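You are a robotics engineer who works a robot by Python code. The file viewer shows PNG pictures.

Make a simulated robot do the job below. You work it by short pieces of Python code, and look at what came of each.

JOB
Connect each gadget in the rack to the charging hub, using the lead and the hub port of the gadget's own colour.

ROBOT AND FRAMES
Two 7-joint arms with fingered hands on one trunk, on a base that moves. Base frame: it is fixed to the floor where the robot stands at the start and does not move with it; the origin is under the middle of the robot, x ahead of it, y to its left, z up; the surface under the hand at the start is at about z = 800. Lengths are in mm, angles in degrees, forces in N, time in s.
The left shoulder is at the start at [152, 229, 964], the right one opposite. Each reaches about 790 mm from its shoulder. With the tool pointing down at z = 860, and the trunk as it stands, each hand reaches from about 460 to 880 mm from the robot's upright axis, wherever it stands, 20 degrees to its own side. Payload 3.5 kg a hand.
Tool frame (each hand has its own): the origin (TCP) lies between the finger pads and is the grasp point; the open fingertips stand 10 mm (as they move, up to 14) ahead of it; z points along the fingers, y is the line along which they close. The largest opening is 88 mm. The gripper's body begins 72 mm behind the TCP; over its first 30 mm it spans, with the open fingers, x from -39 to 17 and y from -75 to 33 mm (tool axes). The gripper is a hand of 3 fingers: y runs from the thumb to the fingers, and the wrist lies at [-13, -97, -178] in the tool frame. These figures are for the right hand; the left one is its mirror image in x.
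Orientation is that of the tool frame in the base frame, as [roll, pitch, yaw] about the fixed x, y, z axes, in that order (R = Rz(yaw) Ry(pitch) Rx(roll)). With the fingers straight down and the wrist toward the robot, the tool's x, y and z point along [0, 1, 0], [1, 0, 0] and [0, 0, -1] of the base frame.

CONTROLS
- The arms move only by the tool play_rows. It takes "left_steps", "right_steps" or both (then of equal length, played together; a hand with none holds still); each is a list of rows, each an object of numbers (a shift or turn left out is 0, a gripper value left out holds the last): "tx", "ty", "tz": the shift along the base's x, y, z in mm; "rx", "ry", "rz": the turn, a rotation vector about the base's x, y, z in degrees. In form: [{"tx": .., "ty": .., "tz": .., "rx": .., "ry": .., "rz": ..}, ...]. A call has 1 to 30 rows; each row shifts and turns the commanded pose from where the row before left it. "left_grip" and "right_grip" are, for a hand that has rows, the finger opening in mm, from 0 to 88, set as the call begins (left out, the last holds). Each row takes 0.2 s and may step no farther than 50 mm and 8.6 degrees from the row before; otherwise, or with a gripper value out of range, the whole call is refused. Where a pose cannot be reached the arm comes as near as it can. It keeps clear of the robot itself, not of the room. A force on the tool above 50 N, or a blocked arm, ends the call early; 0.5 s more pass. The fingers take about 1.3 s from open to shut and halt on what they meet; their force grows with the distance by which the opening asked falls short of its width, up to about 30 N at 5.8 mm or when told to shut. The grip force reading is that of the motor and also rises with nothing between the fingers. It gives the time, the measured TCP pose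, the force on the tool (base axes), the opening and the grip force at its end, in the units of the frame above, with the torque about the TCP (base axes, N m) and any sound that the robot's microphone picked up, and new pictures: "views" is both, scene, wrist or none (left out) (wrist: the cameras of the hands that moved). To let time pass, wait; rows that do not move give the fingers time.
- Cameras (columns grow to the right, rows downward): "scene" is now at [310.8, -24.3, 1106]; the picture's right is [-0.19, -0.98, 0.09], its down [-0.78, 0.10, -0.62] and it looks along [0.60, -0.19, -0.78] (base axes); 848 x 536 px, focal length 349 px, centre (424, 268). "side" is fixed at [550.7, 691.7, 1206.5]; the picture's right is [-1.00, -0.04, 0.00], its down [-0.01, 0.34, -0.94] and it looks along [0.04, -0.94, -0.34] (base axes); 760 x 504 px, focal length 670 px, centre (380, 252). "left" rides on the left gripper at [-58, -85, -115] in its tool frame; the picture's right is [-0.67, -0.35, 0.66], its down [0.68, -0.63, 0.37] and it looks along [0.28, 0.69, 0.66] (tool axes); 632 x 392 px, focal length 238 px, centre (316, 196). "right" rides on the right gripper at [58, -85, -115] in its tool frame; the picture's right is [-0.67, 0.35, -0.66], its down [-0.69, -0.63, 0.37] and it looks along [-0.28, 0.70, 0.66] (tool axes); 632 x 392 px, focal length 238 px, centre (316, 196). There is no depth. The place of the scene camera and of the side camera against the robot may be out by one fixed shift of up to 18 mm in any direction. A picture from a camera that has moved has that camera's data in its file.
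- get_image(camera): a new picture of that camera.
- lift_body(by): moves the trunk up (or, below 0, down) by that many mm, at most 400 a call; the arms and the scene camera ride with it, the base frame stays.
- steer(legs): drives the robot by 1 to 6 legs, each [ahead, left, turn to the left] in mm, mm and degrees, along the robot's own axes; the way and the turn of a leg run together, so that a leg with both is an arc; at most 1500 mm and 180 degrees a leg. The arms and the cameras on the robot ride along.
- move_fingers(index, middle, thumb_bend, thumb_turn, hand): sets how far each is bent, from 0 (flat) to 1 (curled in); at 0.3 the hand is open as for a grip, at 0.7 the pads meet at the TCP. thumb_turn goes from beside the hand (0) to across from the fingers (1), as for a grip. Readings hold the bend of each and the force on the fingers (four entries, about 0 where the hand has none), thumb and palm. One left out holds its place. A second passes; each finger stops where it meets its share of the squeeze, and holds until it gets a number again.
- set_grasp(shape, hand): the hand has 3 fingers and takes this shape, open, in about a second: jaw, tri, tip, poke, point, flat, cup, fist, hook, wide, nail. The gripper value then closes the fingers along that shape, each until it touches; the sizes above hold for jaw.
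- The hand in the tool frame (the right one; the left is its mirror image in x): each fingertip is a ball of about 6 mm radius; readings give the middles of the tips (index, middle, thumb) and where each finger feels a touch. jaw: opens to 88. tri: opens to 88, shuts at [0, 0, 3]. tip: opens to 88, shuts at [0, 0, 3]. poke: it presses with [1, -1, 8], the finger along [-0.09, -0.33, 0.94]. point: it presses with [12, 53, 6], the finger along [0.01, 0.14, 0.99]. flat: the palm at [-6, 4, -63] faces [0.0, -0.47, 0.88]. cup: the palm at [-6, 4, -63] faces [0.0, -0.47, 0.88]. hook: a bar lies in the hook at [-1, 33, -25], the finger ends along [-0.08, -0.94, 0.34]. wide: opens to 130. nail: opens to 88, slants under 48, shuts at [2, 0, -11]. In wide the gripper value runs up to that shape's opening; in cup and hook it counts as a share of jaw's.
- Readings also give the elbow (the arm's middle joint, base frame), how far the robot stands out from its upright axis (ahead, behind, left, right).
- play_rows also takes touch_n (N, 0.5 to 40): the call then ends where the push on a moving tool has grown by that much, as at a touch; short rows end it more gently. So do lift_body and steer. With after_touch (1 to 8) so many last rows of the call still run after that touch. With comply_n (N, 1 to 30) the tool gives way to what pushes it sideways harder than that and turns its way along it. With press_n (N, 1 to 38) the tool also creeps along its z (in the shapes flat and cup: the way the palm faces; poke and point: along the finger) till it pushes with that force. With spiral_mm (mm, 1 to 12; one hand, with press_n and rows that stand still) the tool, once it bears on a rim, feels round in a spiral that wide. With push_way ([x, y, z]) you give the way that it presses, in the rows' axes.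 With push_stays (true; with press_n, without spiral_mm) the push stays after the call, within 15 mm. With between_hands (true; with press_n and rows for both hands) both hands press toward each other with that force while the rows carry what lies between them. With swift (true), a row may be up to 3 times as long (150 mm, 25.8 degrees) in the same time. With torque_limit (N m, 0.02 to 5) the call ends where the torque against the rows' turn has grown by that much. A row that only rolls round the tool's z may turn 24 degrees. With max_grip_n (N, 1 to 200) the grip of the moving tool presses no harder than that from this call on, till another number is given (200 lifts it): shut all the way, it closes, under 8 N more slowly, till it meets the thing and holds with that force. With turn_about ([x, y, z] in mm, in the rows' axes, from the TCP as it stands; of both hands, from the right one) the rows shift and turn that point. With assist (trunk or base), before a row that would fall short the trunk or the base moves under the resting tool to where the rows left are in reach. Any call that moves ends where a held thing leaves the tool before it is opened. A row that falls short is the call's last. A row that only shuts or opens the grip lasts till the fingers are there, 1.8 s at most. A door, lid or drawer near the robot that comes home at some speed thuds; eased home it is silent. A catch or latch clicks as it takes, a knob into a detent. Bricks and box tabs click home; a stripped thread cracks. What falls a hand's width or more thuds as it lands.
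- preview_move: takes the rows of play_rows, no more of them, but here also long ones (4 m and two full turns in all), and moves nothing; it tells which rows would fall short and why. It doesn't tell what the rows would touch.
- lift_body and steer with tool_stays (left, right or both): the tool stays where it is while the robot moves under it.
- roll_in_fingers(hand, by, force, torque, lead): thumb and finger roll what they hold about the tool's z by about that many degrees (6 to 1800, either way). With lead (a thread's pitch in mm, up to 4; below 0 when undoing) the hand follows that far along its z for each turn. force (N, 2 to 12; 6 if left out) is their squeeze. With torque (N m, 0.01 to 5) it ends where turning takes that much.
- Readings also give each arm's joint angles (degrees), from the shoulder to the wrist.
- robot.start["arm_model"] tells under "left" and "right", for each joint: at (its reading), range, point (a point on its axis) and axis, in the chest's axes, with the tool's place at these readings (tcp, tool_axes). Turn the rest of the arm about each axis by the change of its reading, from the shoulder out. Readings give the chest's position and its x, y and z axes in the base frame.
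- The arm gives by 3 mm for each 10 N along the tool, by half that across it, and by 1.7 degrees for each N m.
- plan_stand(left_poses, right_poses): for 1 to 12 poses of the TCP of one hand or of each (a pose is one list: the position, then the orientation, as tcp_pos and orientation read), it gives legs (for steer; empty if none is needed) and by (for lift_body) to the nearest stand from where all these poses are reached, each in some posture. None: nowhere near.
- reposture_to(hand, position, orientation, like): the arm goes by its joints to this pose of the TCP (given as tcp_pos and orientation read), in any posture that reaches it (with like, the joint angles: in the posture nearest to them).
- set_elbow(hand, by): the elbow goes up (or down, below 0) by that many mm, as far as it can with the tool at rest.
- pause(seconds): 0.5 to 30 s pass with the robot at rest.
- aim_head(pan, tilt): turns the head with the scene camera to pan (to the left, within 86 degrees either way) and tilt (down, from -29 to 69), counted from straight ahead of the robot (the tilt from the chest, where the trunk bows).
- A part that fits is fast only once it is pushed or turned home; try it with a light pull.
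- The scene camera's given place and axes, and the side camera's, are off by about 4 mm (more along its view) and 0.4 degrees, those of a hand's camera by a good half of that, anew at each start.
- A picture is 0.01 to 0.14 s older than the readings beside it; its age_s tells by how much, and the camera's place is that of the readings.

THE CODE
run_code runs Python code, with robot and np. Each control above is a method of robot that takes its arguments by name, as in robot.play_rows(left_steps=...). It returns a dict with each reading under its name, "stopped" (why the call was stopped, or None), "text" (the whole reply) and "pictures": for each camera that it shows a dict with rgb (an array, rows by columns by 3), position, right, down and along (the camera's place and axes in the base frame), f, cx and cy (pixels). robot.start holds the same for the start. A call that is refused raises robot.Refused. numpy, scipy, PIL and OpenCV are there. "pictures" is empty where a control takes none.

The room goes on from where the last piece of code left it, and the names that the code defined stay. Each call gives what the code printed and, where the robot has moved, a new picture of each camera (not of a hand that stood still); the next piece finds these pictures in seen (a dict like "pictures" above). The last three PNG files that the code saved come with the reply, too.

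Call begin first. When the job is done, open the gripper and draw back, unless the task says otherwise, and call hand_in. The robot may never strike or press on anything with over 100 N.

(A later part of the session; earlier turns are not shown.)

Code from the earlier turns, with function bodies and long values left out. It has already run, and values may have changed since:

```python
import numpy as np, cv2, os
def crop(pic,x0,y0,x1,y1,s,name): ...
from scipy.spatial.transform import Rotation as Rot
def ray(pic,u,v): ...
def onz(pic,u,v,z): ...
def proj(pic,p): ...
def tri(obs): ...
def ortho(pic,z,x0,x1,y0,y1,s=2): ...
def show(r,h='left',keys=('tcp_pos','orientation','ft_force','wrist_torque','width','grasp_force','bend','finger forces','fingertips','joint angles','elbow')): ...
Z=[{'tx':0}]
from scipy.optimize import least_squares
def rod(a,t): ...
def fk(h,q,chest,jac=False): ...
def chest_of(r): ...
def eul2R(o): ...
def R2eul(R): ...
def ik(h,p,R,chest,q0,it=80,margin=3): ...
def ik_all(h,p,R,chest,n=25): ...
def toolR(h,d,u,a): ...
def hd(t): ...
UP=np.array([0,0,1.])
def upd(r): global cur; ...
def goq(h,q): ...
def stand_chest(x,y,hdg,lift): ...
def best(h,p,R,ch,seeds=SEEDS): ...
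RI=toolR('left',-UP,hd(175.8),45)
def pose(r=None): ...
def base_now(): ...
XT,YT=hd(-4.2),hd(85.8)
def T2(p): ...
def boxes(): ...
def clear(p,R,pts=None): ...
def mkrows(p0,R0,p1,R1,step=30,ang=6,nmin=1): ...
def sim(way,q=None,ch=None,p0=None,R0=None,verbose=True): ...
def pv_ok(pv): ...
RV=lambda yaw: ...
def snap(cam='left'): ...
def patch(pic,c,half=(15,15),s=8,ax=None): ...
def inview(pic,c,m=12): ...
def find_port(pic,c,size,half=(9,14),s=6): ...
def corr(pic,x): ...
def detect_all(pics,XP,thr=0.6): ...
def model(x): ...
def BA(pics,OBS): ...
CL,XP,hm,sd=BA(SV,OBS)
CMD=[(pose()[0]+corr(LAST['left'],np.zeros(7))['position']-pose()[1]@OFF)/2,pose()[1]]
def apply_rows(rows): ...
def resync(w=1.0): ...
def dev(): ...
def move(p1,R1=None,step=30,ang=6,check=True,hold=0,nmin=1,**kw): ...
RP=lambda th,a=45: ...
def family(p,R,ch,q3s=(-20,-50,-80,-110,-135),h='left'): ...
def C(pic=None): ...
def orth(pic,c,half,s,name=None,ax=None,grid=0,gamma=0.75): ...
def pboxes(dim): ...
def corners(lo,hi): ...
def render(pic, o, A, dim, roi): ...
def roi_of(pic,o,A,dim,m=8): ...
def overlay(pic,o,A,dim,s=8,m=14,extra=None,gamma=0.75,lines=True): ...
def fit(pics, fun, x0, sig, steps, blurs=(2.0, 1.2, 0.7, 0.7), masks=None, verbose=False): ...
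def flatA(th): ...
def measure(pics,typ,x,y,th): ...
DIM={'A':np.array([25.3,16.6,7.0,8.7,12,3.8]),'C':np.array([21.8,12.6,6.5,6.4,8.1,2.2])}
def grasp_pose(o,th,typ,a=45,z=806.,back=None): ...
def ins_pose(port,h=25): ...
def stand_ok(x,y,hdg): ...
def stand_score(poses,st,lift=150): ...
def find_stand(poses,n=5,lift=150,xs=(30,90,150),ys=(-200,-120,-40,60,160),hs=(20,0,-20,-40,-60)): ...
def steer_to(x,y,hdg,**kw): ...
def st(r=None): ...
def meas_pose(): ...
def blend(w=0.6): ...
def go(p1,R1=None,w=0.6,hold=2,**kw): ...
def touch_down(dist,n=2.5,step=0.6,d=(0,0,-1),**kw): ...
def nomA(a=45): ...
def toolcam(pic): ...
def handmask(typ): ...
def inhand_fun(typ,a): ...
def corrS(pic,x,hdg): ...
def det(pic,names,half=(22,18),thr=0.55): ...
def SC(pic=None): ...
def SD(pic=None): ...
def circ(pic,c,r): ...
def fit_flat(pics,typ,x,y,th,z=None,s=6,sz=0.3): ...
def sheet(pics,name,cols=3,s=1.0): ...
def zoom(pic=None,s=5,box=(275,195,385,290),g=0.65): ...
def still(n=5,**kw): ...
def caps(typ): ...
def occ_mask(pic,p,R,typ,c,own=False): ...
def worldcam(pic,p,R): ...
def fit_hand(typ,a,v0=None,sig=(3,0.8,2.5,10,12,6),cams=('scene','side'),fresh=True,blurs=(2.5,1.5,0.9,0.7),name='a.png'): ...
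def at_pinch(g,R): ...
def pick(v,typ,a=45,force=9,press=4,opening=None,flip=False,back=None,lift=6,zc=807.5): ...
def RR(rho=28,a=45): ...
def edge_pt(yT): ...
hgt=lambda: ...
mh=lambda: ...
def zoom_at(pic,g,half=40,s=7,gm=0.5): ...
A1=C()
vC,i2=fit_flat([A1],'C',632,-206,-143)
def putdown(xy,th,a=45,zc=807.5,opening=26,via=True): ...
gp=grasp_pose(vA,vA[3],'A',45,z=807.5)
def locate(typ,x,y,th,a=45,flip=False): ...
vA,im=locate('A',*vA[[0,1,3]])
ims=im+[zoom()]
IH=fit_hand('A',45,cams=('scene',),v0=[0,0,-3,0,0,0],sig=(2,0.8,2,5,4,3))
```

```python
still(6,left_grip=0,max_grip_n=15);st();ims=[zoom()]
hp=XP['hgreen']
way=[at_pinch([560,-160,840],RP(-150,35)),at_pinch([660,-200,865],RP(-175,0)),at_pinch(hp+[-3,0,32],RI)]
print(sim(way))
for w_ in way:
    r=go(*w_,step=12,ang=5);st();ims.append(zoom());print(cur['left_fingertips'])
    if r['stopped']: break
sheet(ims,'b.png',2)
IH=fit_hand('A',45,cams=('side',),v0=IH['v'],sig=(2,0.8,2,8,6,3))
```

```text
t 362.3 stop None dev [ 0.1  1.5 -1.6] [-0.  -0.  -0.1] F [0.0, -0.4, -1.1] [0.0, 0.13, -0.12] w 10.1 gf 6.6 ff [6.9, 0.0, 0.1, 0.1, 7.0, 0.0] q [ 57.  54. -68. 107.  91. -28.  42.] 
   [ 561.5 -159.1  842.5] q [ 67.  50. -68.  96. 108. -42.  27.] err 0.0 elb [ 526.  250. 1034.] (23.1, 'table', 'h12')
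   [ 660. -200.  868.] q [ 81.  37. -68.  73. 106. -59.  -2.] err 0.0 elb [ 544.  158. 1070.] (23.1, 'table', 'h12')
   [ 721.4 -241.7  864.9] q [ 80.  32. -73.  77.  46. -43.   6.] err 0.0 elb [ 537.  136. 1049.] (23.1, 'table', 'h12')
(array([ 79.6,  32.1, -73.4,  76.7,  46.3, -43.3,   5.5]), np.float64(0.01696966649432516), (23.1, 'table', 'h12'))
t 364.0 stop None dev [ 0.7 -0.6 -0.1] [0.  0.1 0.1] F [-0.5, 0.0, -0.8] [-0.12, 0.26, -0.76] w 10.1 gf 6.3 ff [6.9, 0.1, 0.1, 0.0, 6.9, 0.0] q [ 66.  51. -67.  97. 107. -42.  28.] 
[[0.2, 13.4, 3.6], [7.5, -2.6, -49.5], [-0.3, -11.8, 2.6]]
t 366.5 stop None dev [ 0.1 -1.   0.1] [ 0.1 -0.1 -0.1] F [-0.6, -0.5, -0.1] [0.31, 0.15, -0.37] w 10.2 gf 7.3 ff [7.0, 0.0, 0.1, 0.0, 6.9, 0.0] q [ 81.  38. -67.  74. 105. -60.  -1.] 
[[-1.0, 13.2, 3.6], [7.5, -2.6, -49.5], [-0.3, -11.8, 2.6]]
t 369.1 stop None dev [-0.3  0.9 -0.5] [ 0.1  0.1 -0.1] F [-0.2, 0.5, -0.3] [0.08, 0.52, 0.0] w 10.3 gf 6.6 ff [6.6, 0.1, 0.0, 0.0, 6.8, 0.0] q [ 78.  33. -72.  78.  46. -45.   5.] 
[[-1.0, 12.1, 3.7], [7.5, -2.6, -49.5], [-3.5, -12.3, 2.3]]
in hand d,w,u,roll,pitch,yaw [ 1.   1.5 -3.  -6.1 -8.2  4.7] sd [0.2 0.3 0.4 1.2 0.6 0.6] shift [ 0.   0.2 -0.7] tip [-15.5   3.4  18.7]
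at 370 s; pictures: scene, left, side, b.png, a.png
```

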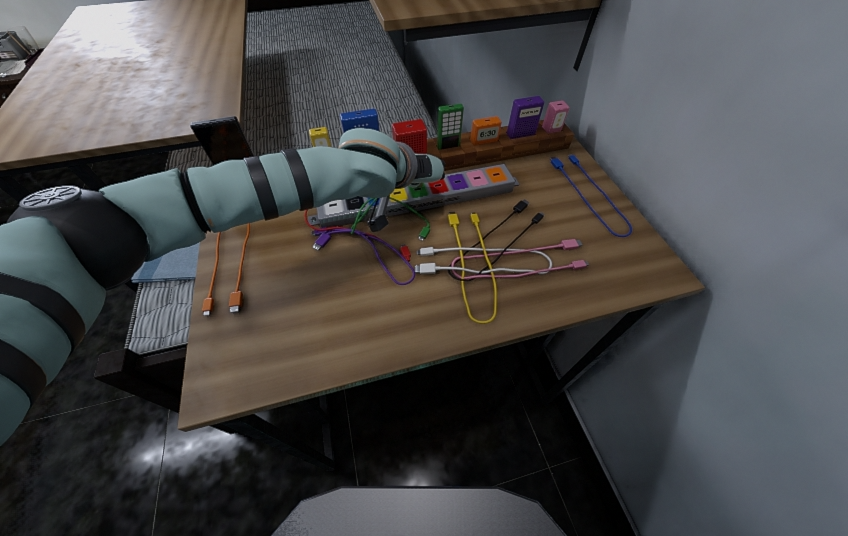

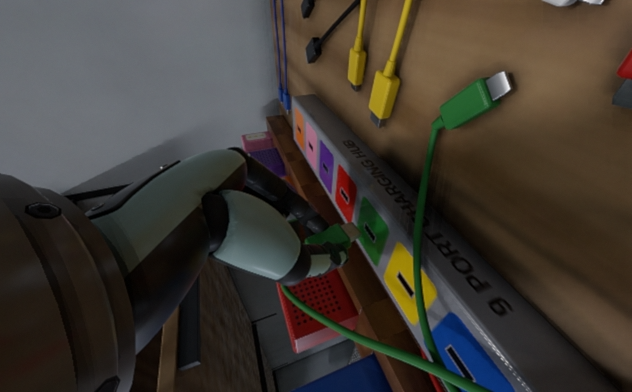

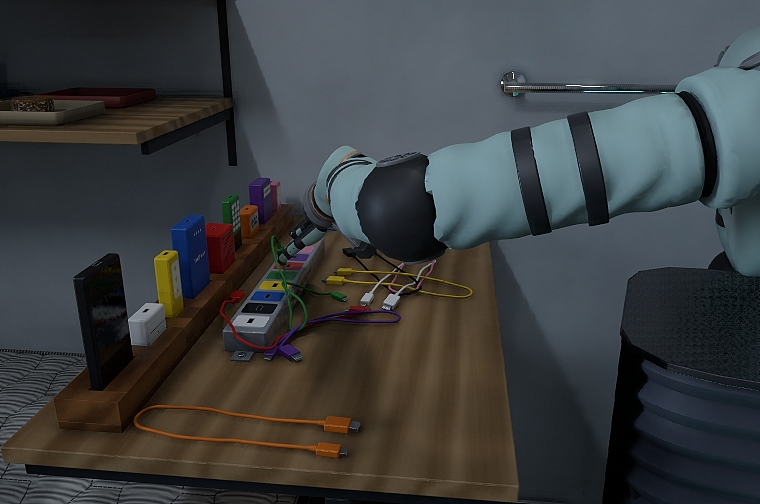

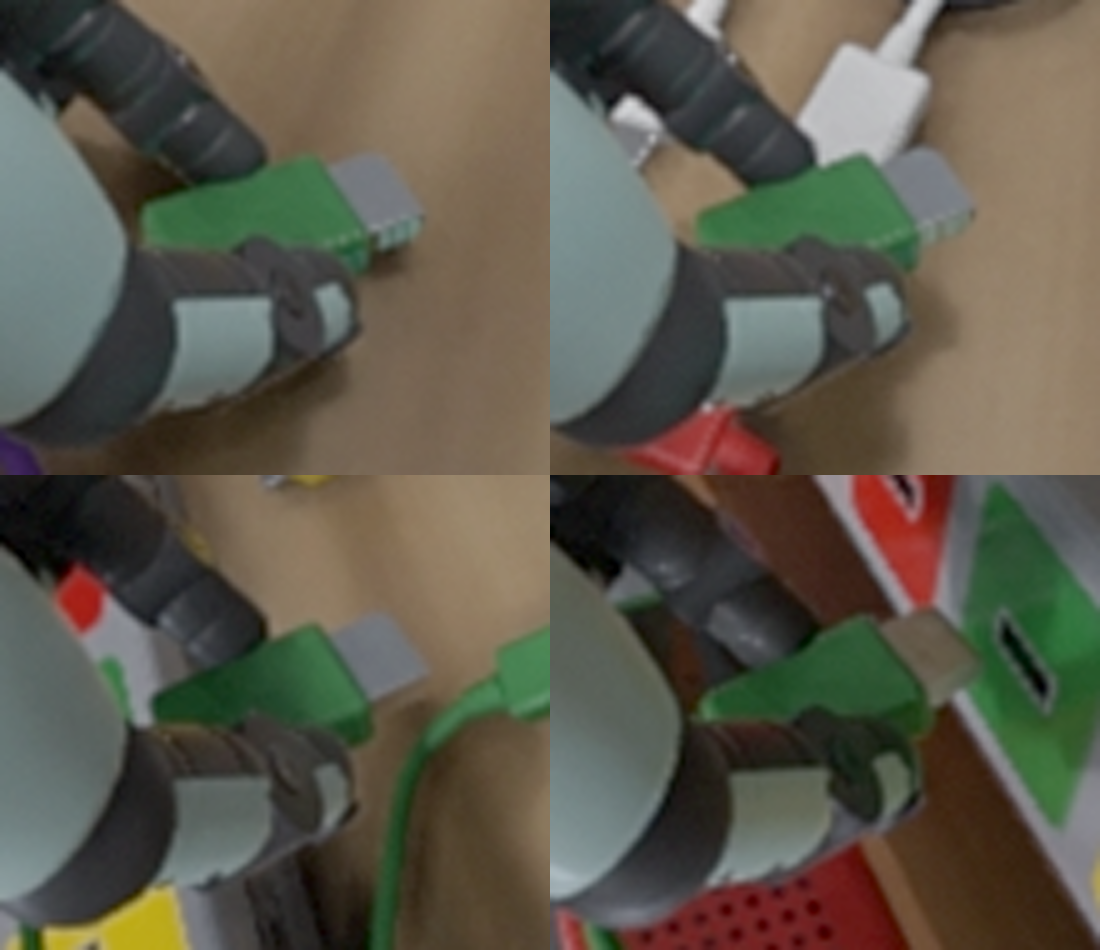

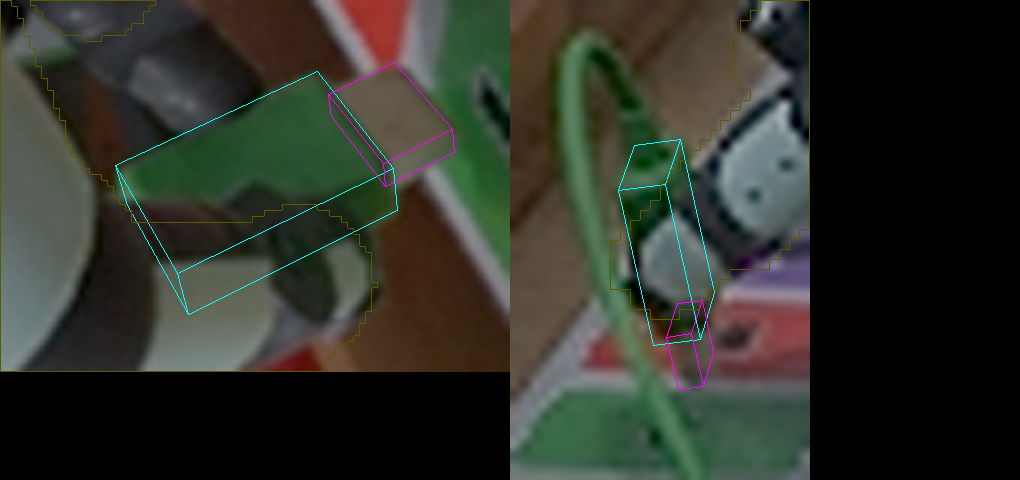

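```python
USED=set()
def refine_cam(pic,skip=(),verbose=True,sp=1.2):
    q=pic;O=[]
    for it in range(2):
        O=[]
        for n,p0 in XP.items():
            if n in USED or n in skip or n in('hblack','gblack'): continue
            v=q['position']-p0;dist=np.linalg.norm(v)
            if inview(q,p0,12) and dist<330 and v[2]/dist>0.22:
                P_,sc=find_port(q,p0,(5.4,12.8) if n[0]=='h' else (3.2,9),half=(9,12) if n[0]=='h' else (7,10))
                if sc>0.72 and np.linalg.norm(proj(q,P_)-proj(q,p0))<(5 if it==0 else 1.5): O.append((n,proj(q,P_)))
        if not O: 
            if verbose: print('no ports seen')
            return pic,0
        s=least_squares(lambda x:np.r_[np.ravel([proj(corr(pic,x),XP[n])-uv for n,uv in O])/0.15,x[:3]/sp,x[3:]/0.1],np.zeros(6),loss='soft_l1')
        q=corr(pic,s.x)
    if verbose: print('cam fix',q['position']-pic['position'],len(O),'rms',round(float(np.std(s.fun[:2*len(O)])*0.15),2))
    return q,len(O)
def tool_from_cam(q):
    t=toolcam(q);R=np.column_stack([q['right'],q['down'],q['along']])@np.column_stack([t['right'],t['down'],t['along']]).T
    return q['position']-R@t['position'],R
def port_poly(n,c=None):
    h,w=((2.8,6.5) if n[0]=='h' else (1.7,4.6));c=XP[n] if c is None else c
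    return np.array([c+XT*a*h+YT*b*w for a,b in((1,1),(1,-1),(-1,-1),(-1,1))])
ATG=np.column_stack([-UP,-YT,-XT])
def look(port,typ,v0,a=45,sig=(1.5,0.8,1.5,6,6,3),cams=('side',),name='a.png',blurs=(2,1.2,0.7)):
    w=C(snap());w['position']=(w['position']+worldcam(w,*CMD)['position'])/2
    w,n=refine_cam(w);p,R=tool_from_cam(w)
    f0=inhand_fun(typ,a);pics=[w]
    for c in cams: pics.append(SC(snap('scene')) if c=='scene' else SD(snap('side')))
    def fun(v,i):
        o,A,dim=f0(v[:6]);return p+R@o+(v[6:9] if i else 0),R@A,dim
    x0=np.r_[v0,0,0,0];c=fun(x0,0)[0]-R@f0(x0)[1][:,0]*10
    masks=[occ_mask(q,p,R,typ,c,i==0) for i,q in enumerate(pics)]
    v,sd=fit(pics,fun,x0,np.r_[sig,[0.35 if n>=2 else 0.7]*3],[.3,.3,.3,1.5,1.5,1.5,.3,.3,.3],masks=masks,blurs=blurs)
    o,A,dim=fun(v,0);tip=o+A[:,0]*dim[3];e=T2(tip-XP[port]);ang=np.degrees(Rot.from_matrix(A@ATG.T).as_rotvec())
    print('hand',v[:6],'shift',v[6:],'| tip-port (x,y,z)',e.round(2).tolist(),'tilt',ang,'tool-cmd',p-CMD[0])
    ims=[]
    for i,q in enumerate(pics):
        roi=roi_of(q,*fun(v,i),16);s=int(640/max(roi[2]-roi[0],roi[3]-roi[1]))
        ims.append(overlay(q,*fun(v,i),s=s,m=16,gamma=0.6,extra=[port_poly(port)]));ims.append(overlay(q,*fun(v,i),s=s,m=16,gamma=0.6,lines=False))
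    if name: sheet(ims,name,2)
    return dict(v=v[:6],o=o,A=A,tip=tip,e=e,ang=ang,p=p,R=R,port=port,typ=typ,ims=ims)
def correct(Lk,h,gain=1.0,rot=True,**kw):
    dR=Rot.from_rotvec(-np.radians(Lk['ang'])*gain*rot).as_matrix()
    pn=XP[Lk['port']]+UP*h-dR@(Lk['tip']-Lk['p'])
    return go(CMD[0]+pn-Lk['p'],dR@CMD[1],w=0,step=4,ang=3,**kw)
Lk=look('hgreen','A',IH['v'],name=None)
correct(Lk,5);st()
Lk=look('hgreen','A',Lk['v'])
```

```text
cam fix [-0.1 -0.4  0.5] 7 rms 0.05
hand [ 1.1  1.7 -3.3 -6.7 -9.   4.4] shift [-0.   0.2 -0.5] | tip-port (x,y,z) [-3.32, -3.78, 9.19] tilt [-3.6  9.5  6.9] tool-cmd [ 0.1 -0.3  0. ]
t 371.6 stop None dev [ 0.2 -1.4 -1.1] [ 0.2  0.1 -0.1] F [0.1, 1.0, -0.7] [-0.06, 0.23, 0.23] w 10.3 gf 7.1 ff [6.9, 0.0, 0.0, 0.1, 7.1, 0.0] q [ 77.  33. -74.  80.  38. -41.  -0.] 
cam fix [ 0.2 -1.4 -0.2] 4 rms 0.16
hand [ 1.2  1.8 -3.6 -7.  -8.8  2.3] shift [ 0.   0.1 -0.3] | tip-port (x,y,z) [0.64, -0.65, 4.33] tilt [ 2.1 -0.4  0.2] tool-cmd [ 0.2 -1.5 -0.6]
at 372 s; pictures: scene, left, side, a.png
```

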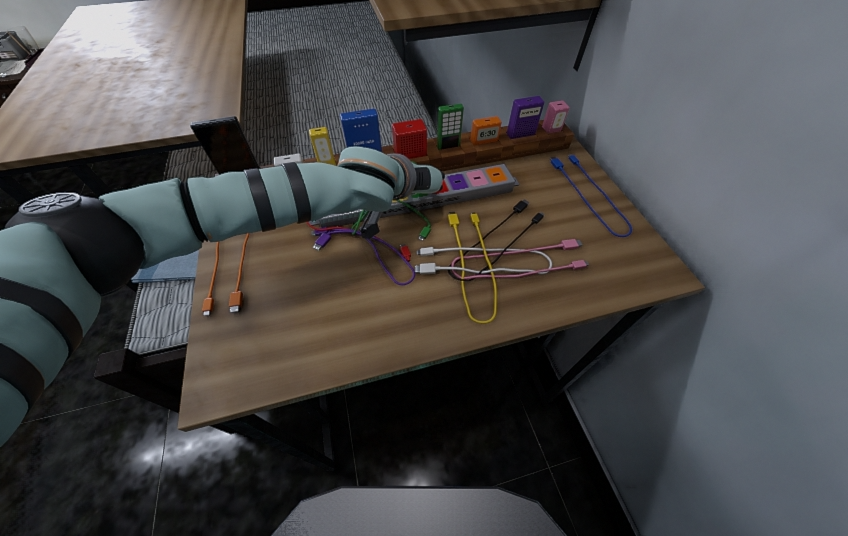

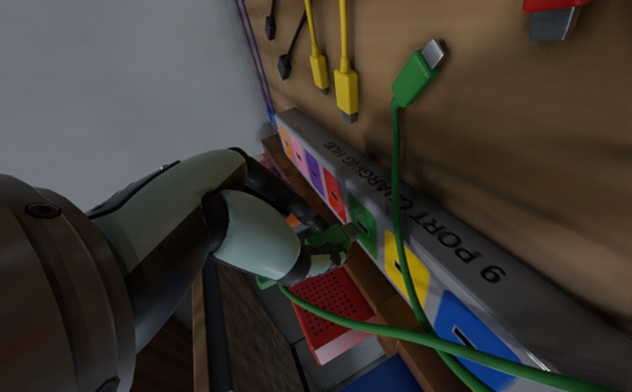

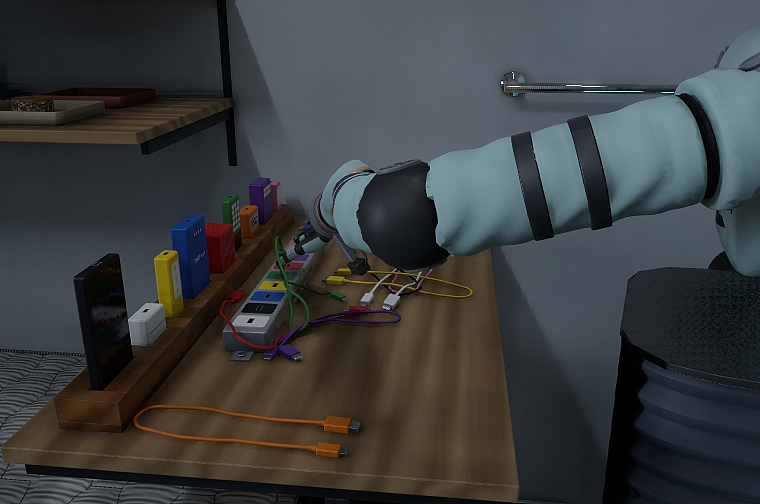

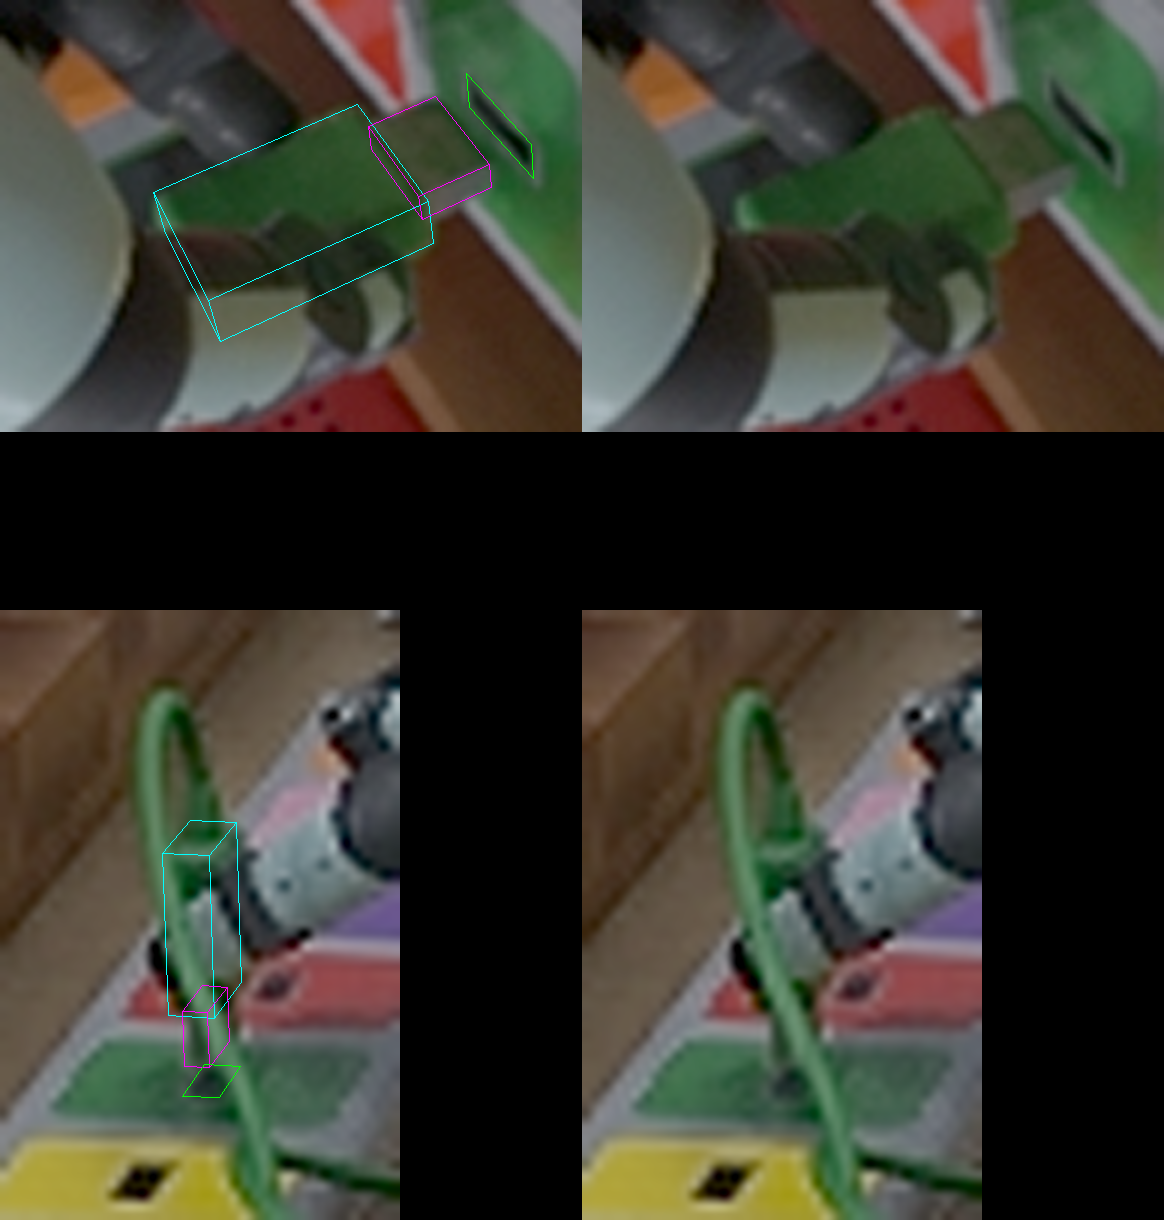

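```python
correct(Lk,2,gain=0.5);z_ref=CMD[0][2]-2
def depth(): return round(z_ref-meas_pose()[0][2],1)
print('depth',depth())
r=touch_down(10,n=2,step=0.4);st();print('depth',depth(),r['text'].split('\n')[-1])
Lk=look('hgreen','A',Lk['v'])
```

```text
depth -0.5
t 375.5 stop stopped in row 13 (left hand): the force on the tool changed by as much as was asked; the commanded pose now lies on the row's line, as far along as the tool got dev [-0.7  0.1 -0.4] [ 0.2 -0.1  0.2] F [0.2, 0.7, -0.4]  w 12.4 gf 6.9 ff [7.0, 0.0, 0.0, 0.0, 7.1, 0.0] q [ 76.  34. -73.  80.  35. -40.   0.] 
depth 1.4 stopped in row 13 (left hand): the force on the tool changed by as much as was asked; the commanded pose now lies on the row's line, as far along as the tool got
cam fix [-0.1  0.  -0.2] 1 rms 0.0
hand [ 0.6  2.3 -4.6 -9.5 -6.2  2.1] shift [-0.5  0.1 -1. ] | tip-port (x,y,z) [1.2, 1.21, 0.04] tilt [ 0.7 -3.1  2.7] tool-cmd [-0.4  0.4 -0. ]
at 376 s; pictures: scene, left, side, a.png
```

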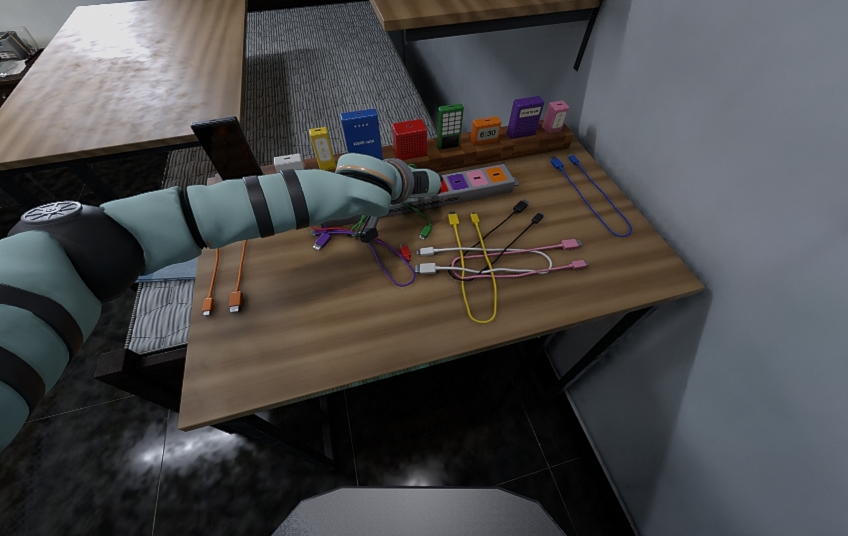

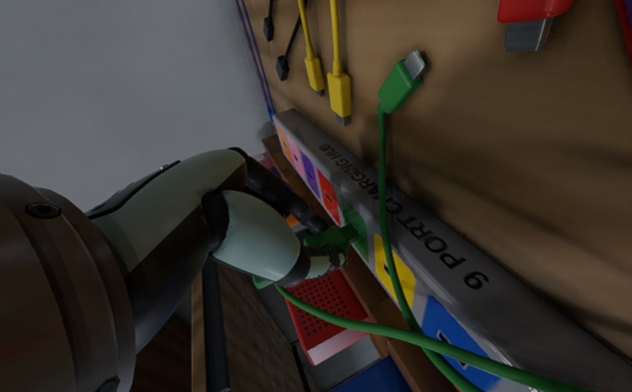

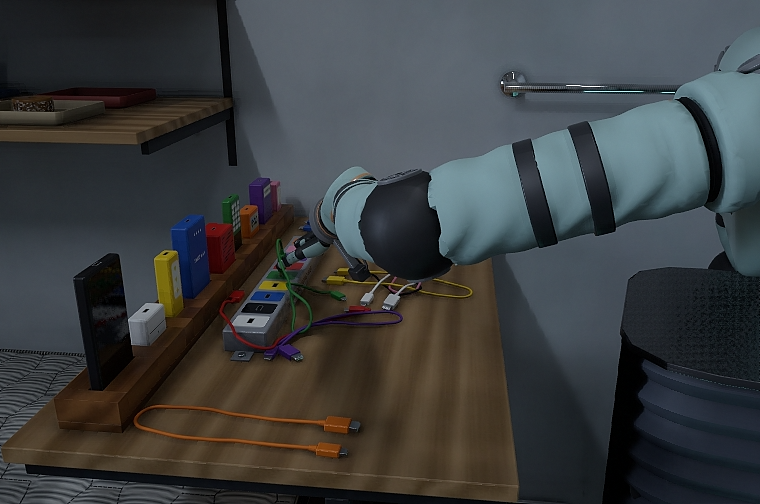

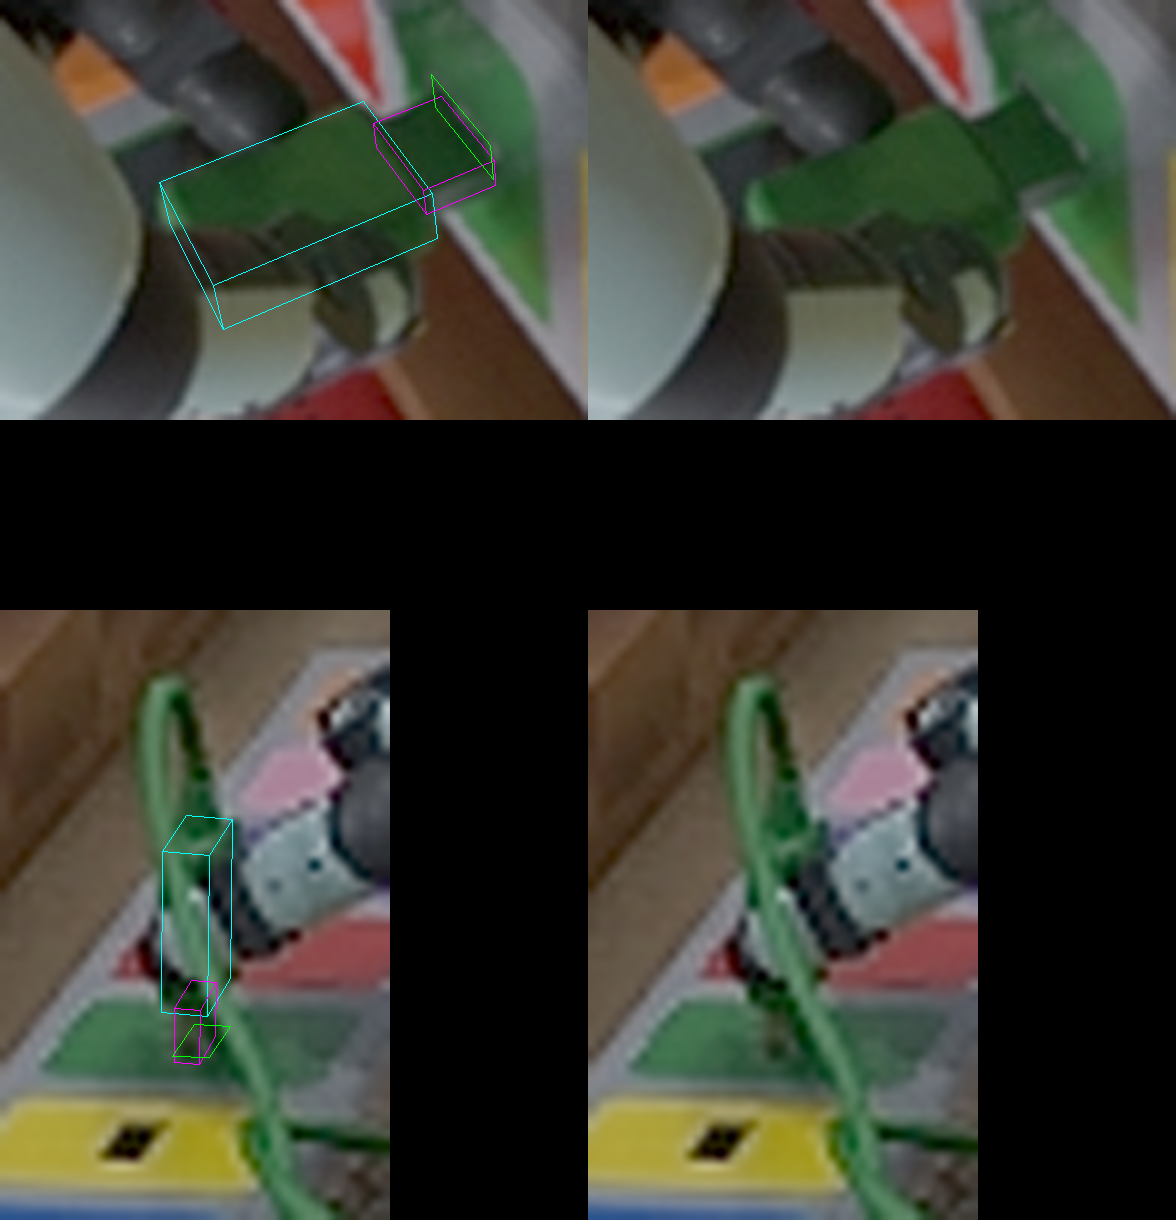

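```python
go(CMD[0]+[0,0,2.5],w=0,step=1)
go(CMD[0]-XT*0.8-YT*1.0,w=0,step=1)
ims=[zoom(None,7,(300,205,380,275),0.55)]
r=touch_down(8,n=2,step=0.4);st();print('depth',depth());ims.append(zoom(None,7,(300,205,380,275),0.55))
still(8,press_n=3.5,push_way=[0,0,-1],push_stays=True);st();print('depth',depth());ims.append(zoom(None,7,(300,205,380,275),0.55))
ims.append(zoom_at(SD(snap('side')),XP['hgreen']+[0,0,20],30,8))
sheet(ims,'a.png',2)
```

```text
t 380.2 stop stopped in row 9 (left hand): the force on the tool changed by as much as was asked; the commanded pose now lies on the row's line, as far along as the tool got dev [-0.5 -0.1  0.2] [ 0.2 -0.1  0.2] F [-0.6, 1.4, 1.0]  w 12.1 gf 8.1 ff [8.5, 0.0, 0.0, 0.0, 8.6, 0.1] q [ 76.  33. -73.  80.  35. -40.   0.] 
depth 2.8
t 381.9 stop None dev [ 0.3  0.4 -1.8] [ 0.1 -0.2  0.2] F [-1.2, -0.6, 2.3] [-0.68, -0.52, 2.22] w 11.8 gf 15.1 ff [14.4, 0.0, 0.1, 0.0, 13.9, 0.0] q [ 75.  33. -73.  80.  35. -40.   0.] 
depth 4.0
at 382 s; pictures: scene, side, a.png
```

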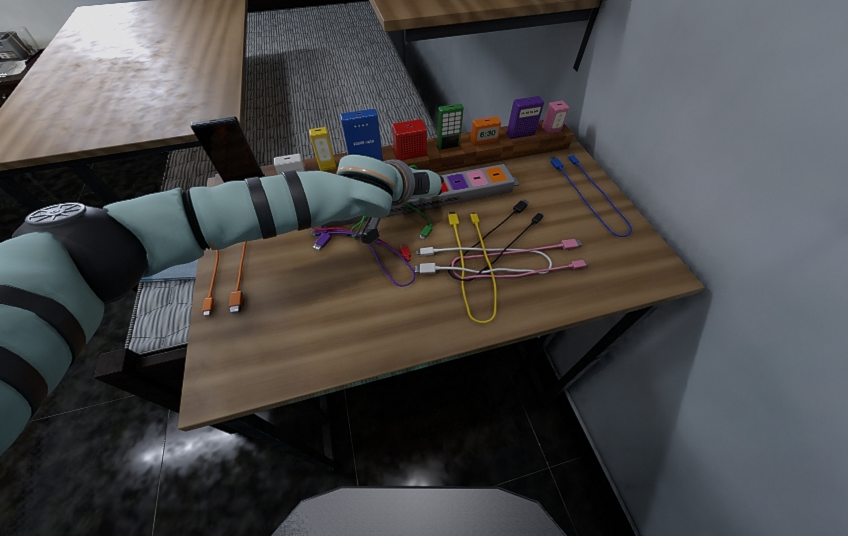

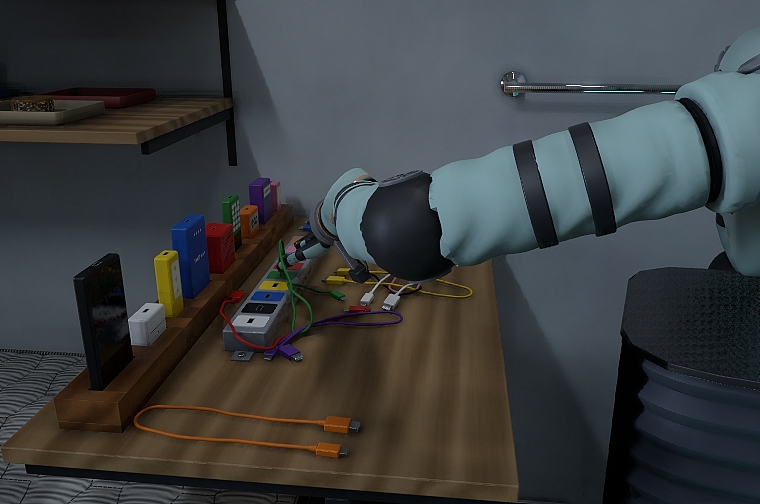

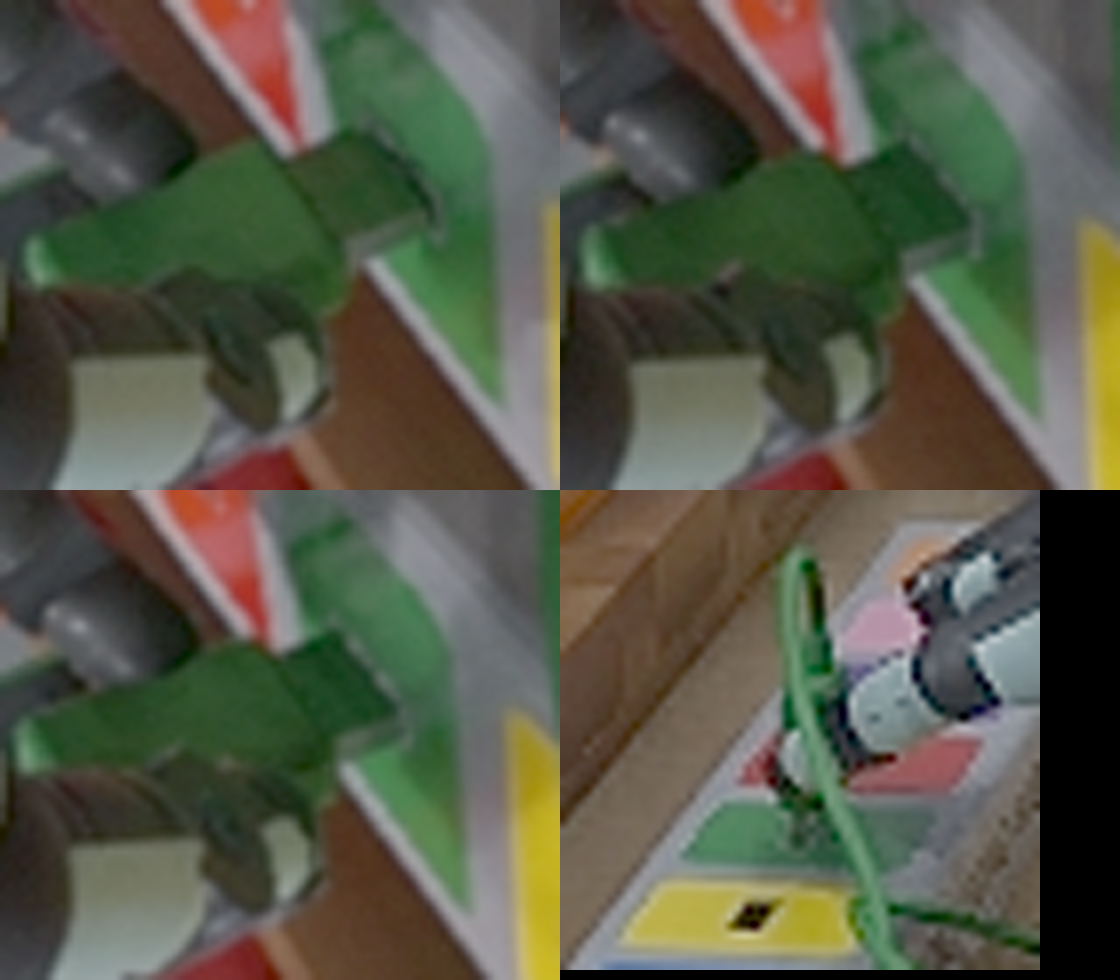

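```python
ims=[]
Zb=lambda: zoom(None,6,(295,200,380,280),0.55)
for f in (6,9,12):
    r=still(8,press_n=f,push_way=[0,0,-1],push_stays=True);st();print('depth',depth(),[l for l in r['text'].split('\n') if 'sound' in l or 'click' in l]);ims.append(Zb())
    if r['stopped']: break
ims.append(zoom_at(SD(snap('side')),XP['hgreen']+[0,0,20],30,8))
sheet(ims,'a.png',2)
```

```text
t 383.8 stop None dev [-0.3  0.1 -2.3] [ 0.1 -0.3  0.2] F [-1.6, -1.0, 3.9] [-0.9, -1.09, 4.13] w 11.7 gf 14.6 ff [15.0, 0.1, 0.0, 0.1, 14.2, 0.0] q [ 75.  33. -73.  80.  34. -40.   0.] 
depth 4.8 []
t 385.5 stop None dev [-0.9  0.1 -3.4] [ 0.  -0.3  0.1] F [-1.8, -0.5, 9.1] [-1.35, -0.21, 8.11] w 10.8 gf 15.0 ff [15.0, 0.1, 0.0, 0.0, 14.7, 0.0] q [ 75.  33. -73.  79.  34. -40.   0.] 
depth 6.0 []
t 387.3 stop None dev [-0.3 -0.3 -2.7] [ 0.  -0.3  0.1] F [-1.4, 0.5, 10.5] [-1.54, 0.34, 10.9] w 10.8 gf 14.5 ff [14.9, 0.0, 0.1, 0.0, 15.1, 0.0] q [ 75.  33. -73.  79.  34. -40.   0.] 
depth 6.4 []
at 387 s; pictures: scene, side, a.png
```

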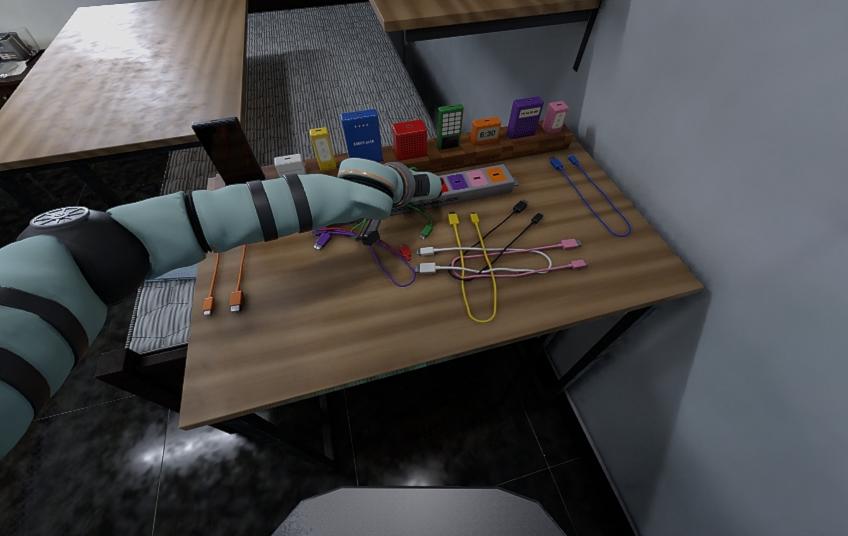

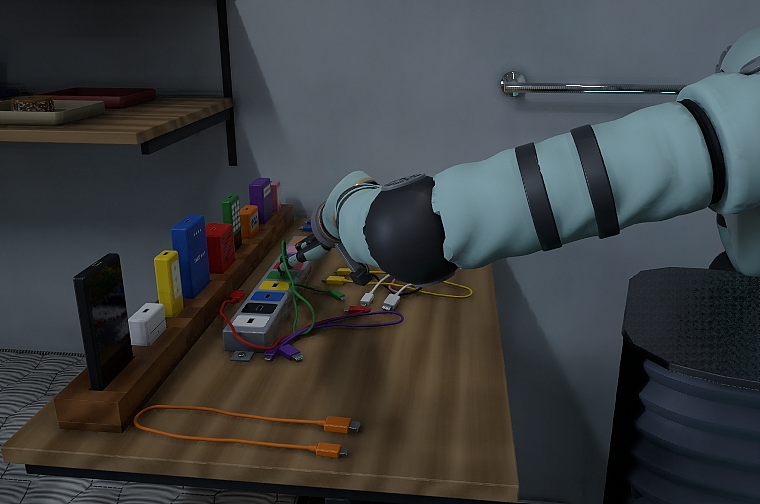

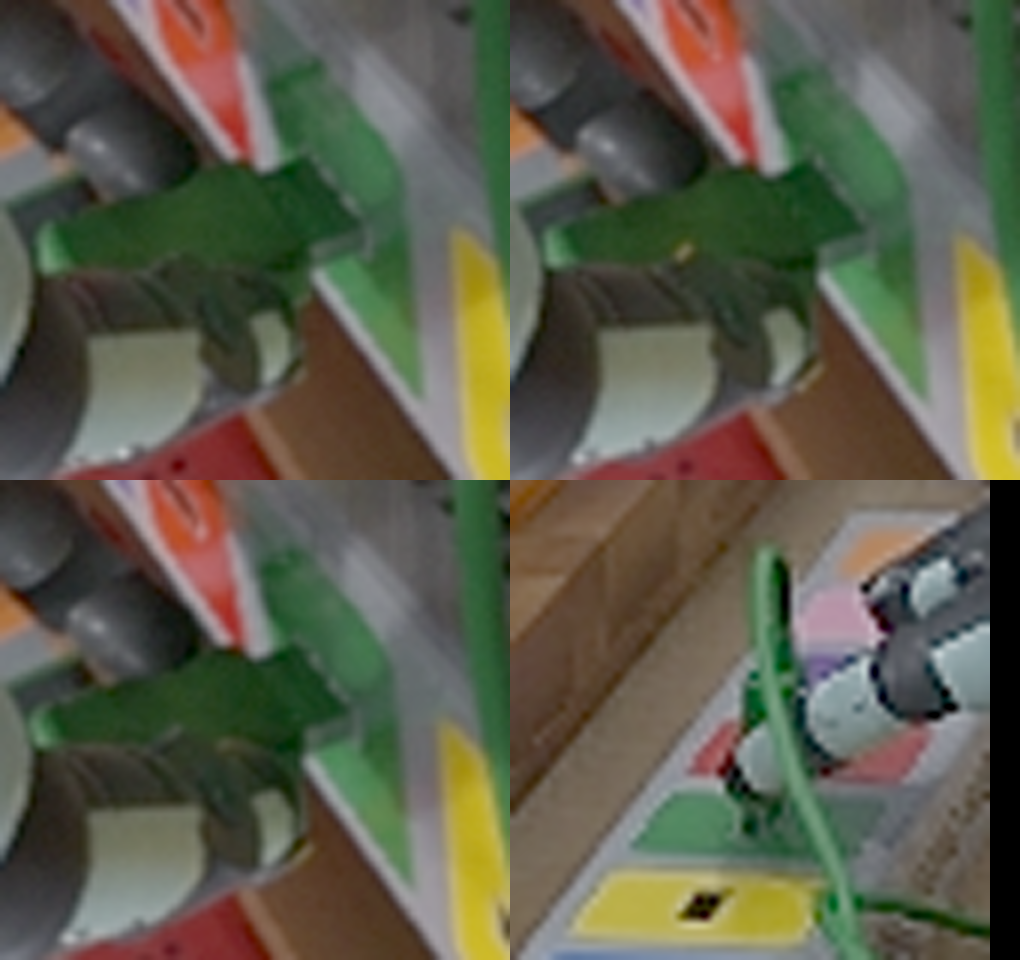

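```python
blend(0.8)
Lk=look('hgreen','A',[-2,2,-4,-8,0,2],sig=(2,1,1.5,6,8,4))
print(cur['left_fingertips'],cur.get('left_touch'))
```

```text
cam fix [ 0.1  0.1 -0.1] 1 rms 0.0
hand [-2.1  2.5 -5.1 -6.8  5.6  7.9] shift [-0.5  0.  -0.2] | tip-port (x,y,z) [4.26, -2.99, -1.28] tilt [ -6.6 -14.2  -0.7] tool-cmd [-0.   0.3 -0.6]
[[-0.1, 12.6, 3.2], [7.5, -2.6, -49.5], [-1.6, -10.8, 3.5]] [[0.3, 8.7, 3.5], None, [0.3, -8.1, 3.0]]
at 387 s; pictures: a.png
```

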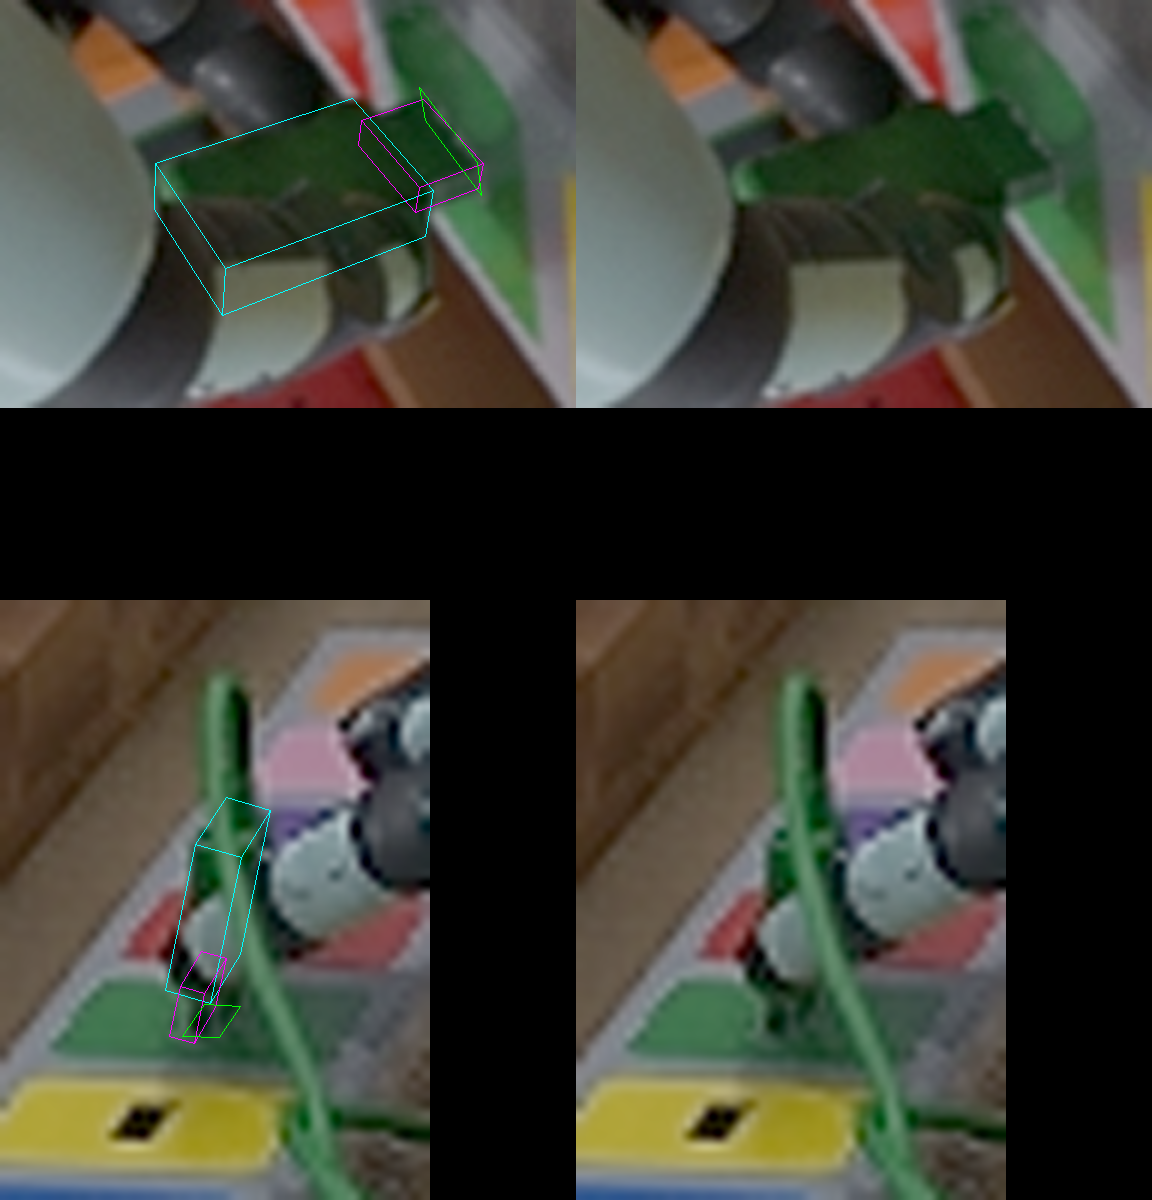

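```python
def prow(v,rot=(0,0,0),n=3,hold=4,f=6,**kw):
    v=np.array(v,float)/n;rv=np.array(rot,float)/n
    rows=[dict(zip(('tx','ty','tz','rx','ry','rz'),map(float,np.r_[v,rv])))]*n
    r=upd(robot.play_rows(left_steps=rows+Z*hold,press_n=f,push_way=[0,0,-1],push_stays=True,views='wrist',**kw));apply_rows(rows)
    snd=[l for l in r['text'].split('\n') if 'sound' in l or 'click' in l or 'heard' in l]
    print('  depth',depth(),'F',r.get('left_mean force'),'ff',r['left_finger forces'][0],r['stopped'] or '',snd or '');return r
ims=[]
for k in range(3):
    prow(XT*1.0);ims.append(Zb());ims.append(zoom_at(SD(snap('side')),XP['hgreen']+[0,0,20],30,8))
sheet(ims[0::2]+ims[1::2],'a.png',3)
```

```text
depth 5.1 F [-1.45, -0.22, 6.55] ff 15.0  
  depth 4.6 F [-1.4, 0.0, 5.46] ff 14.7  
  depth 5.6 F [-1.21, -0.13, 5.13] ff 15.5
at 392 s; pictures: scene, left, side, a.png
```

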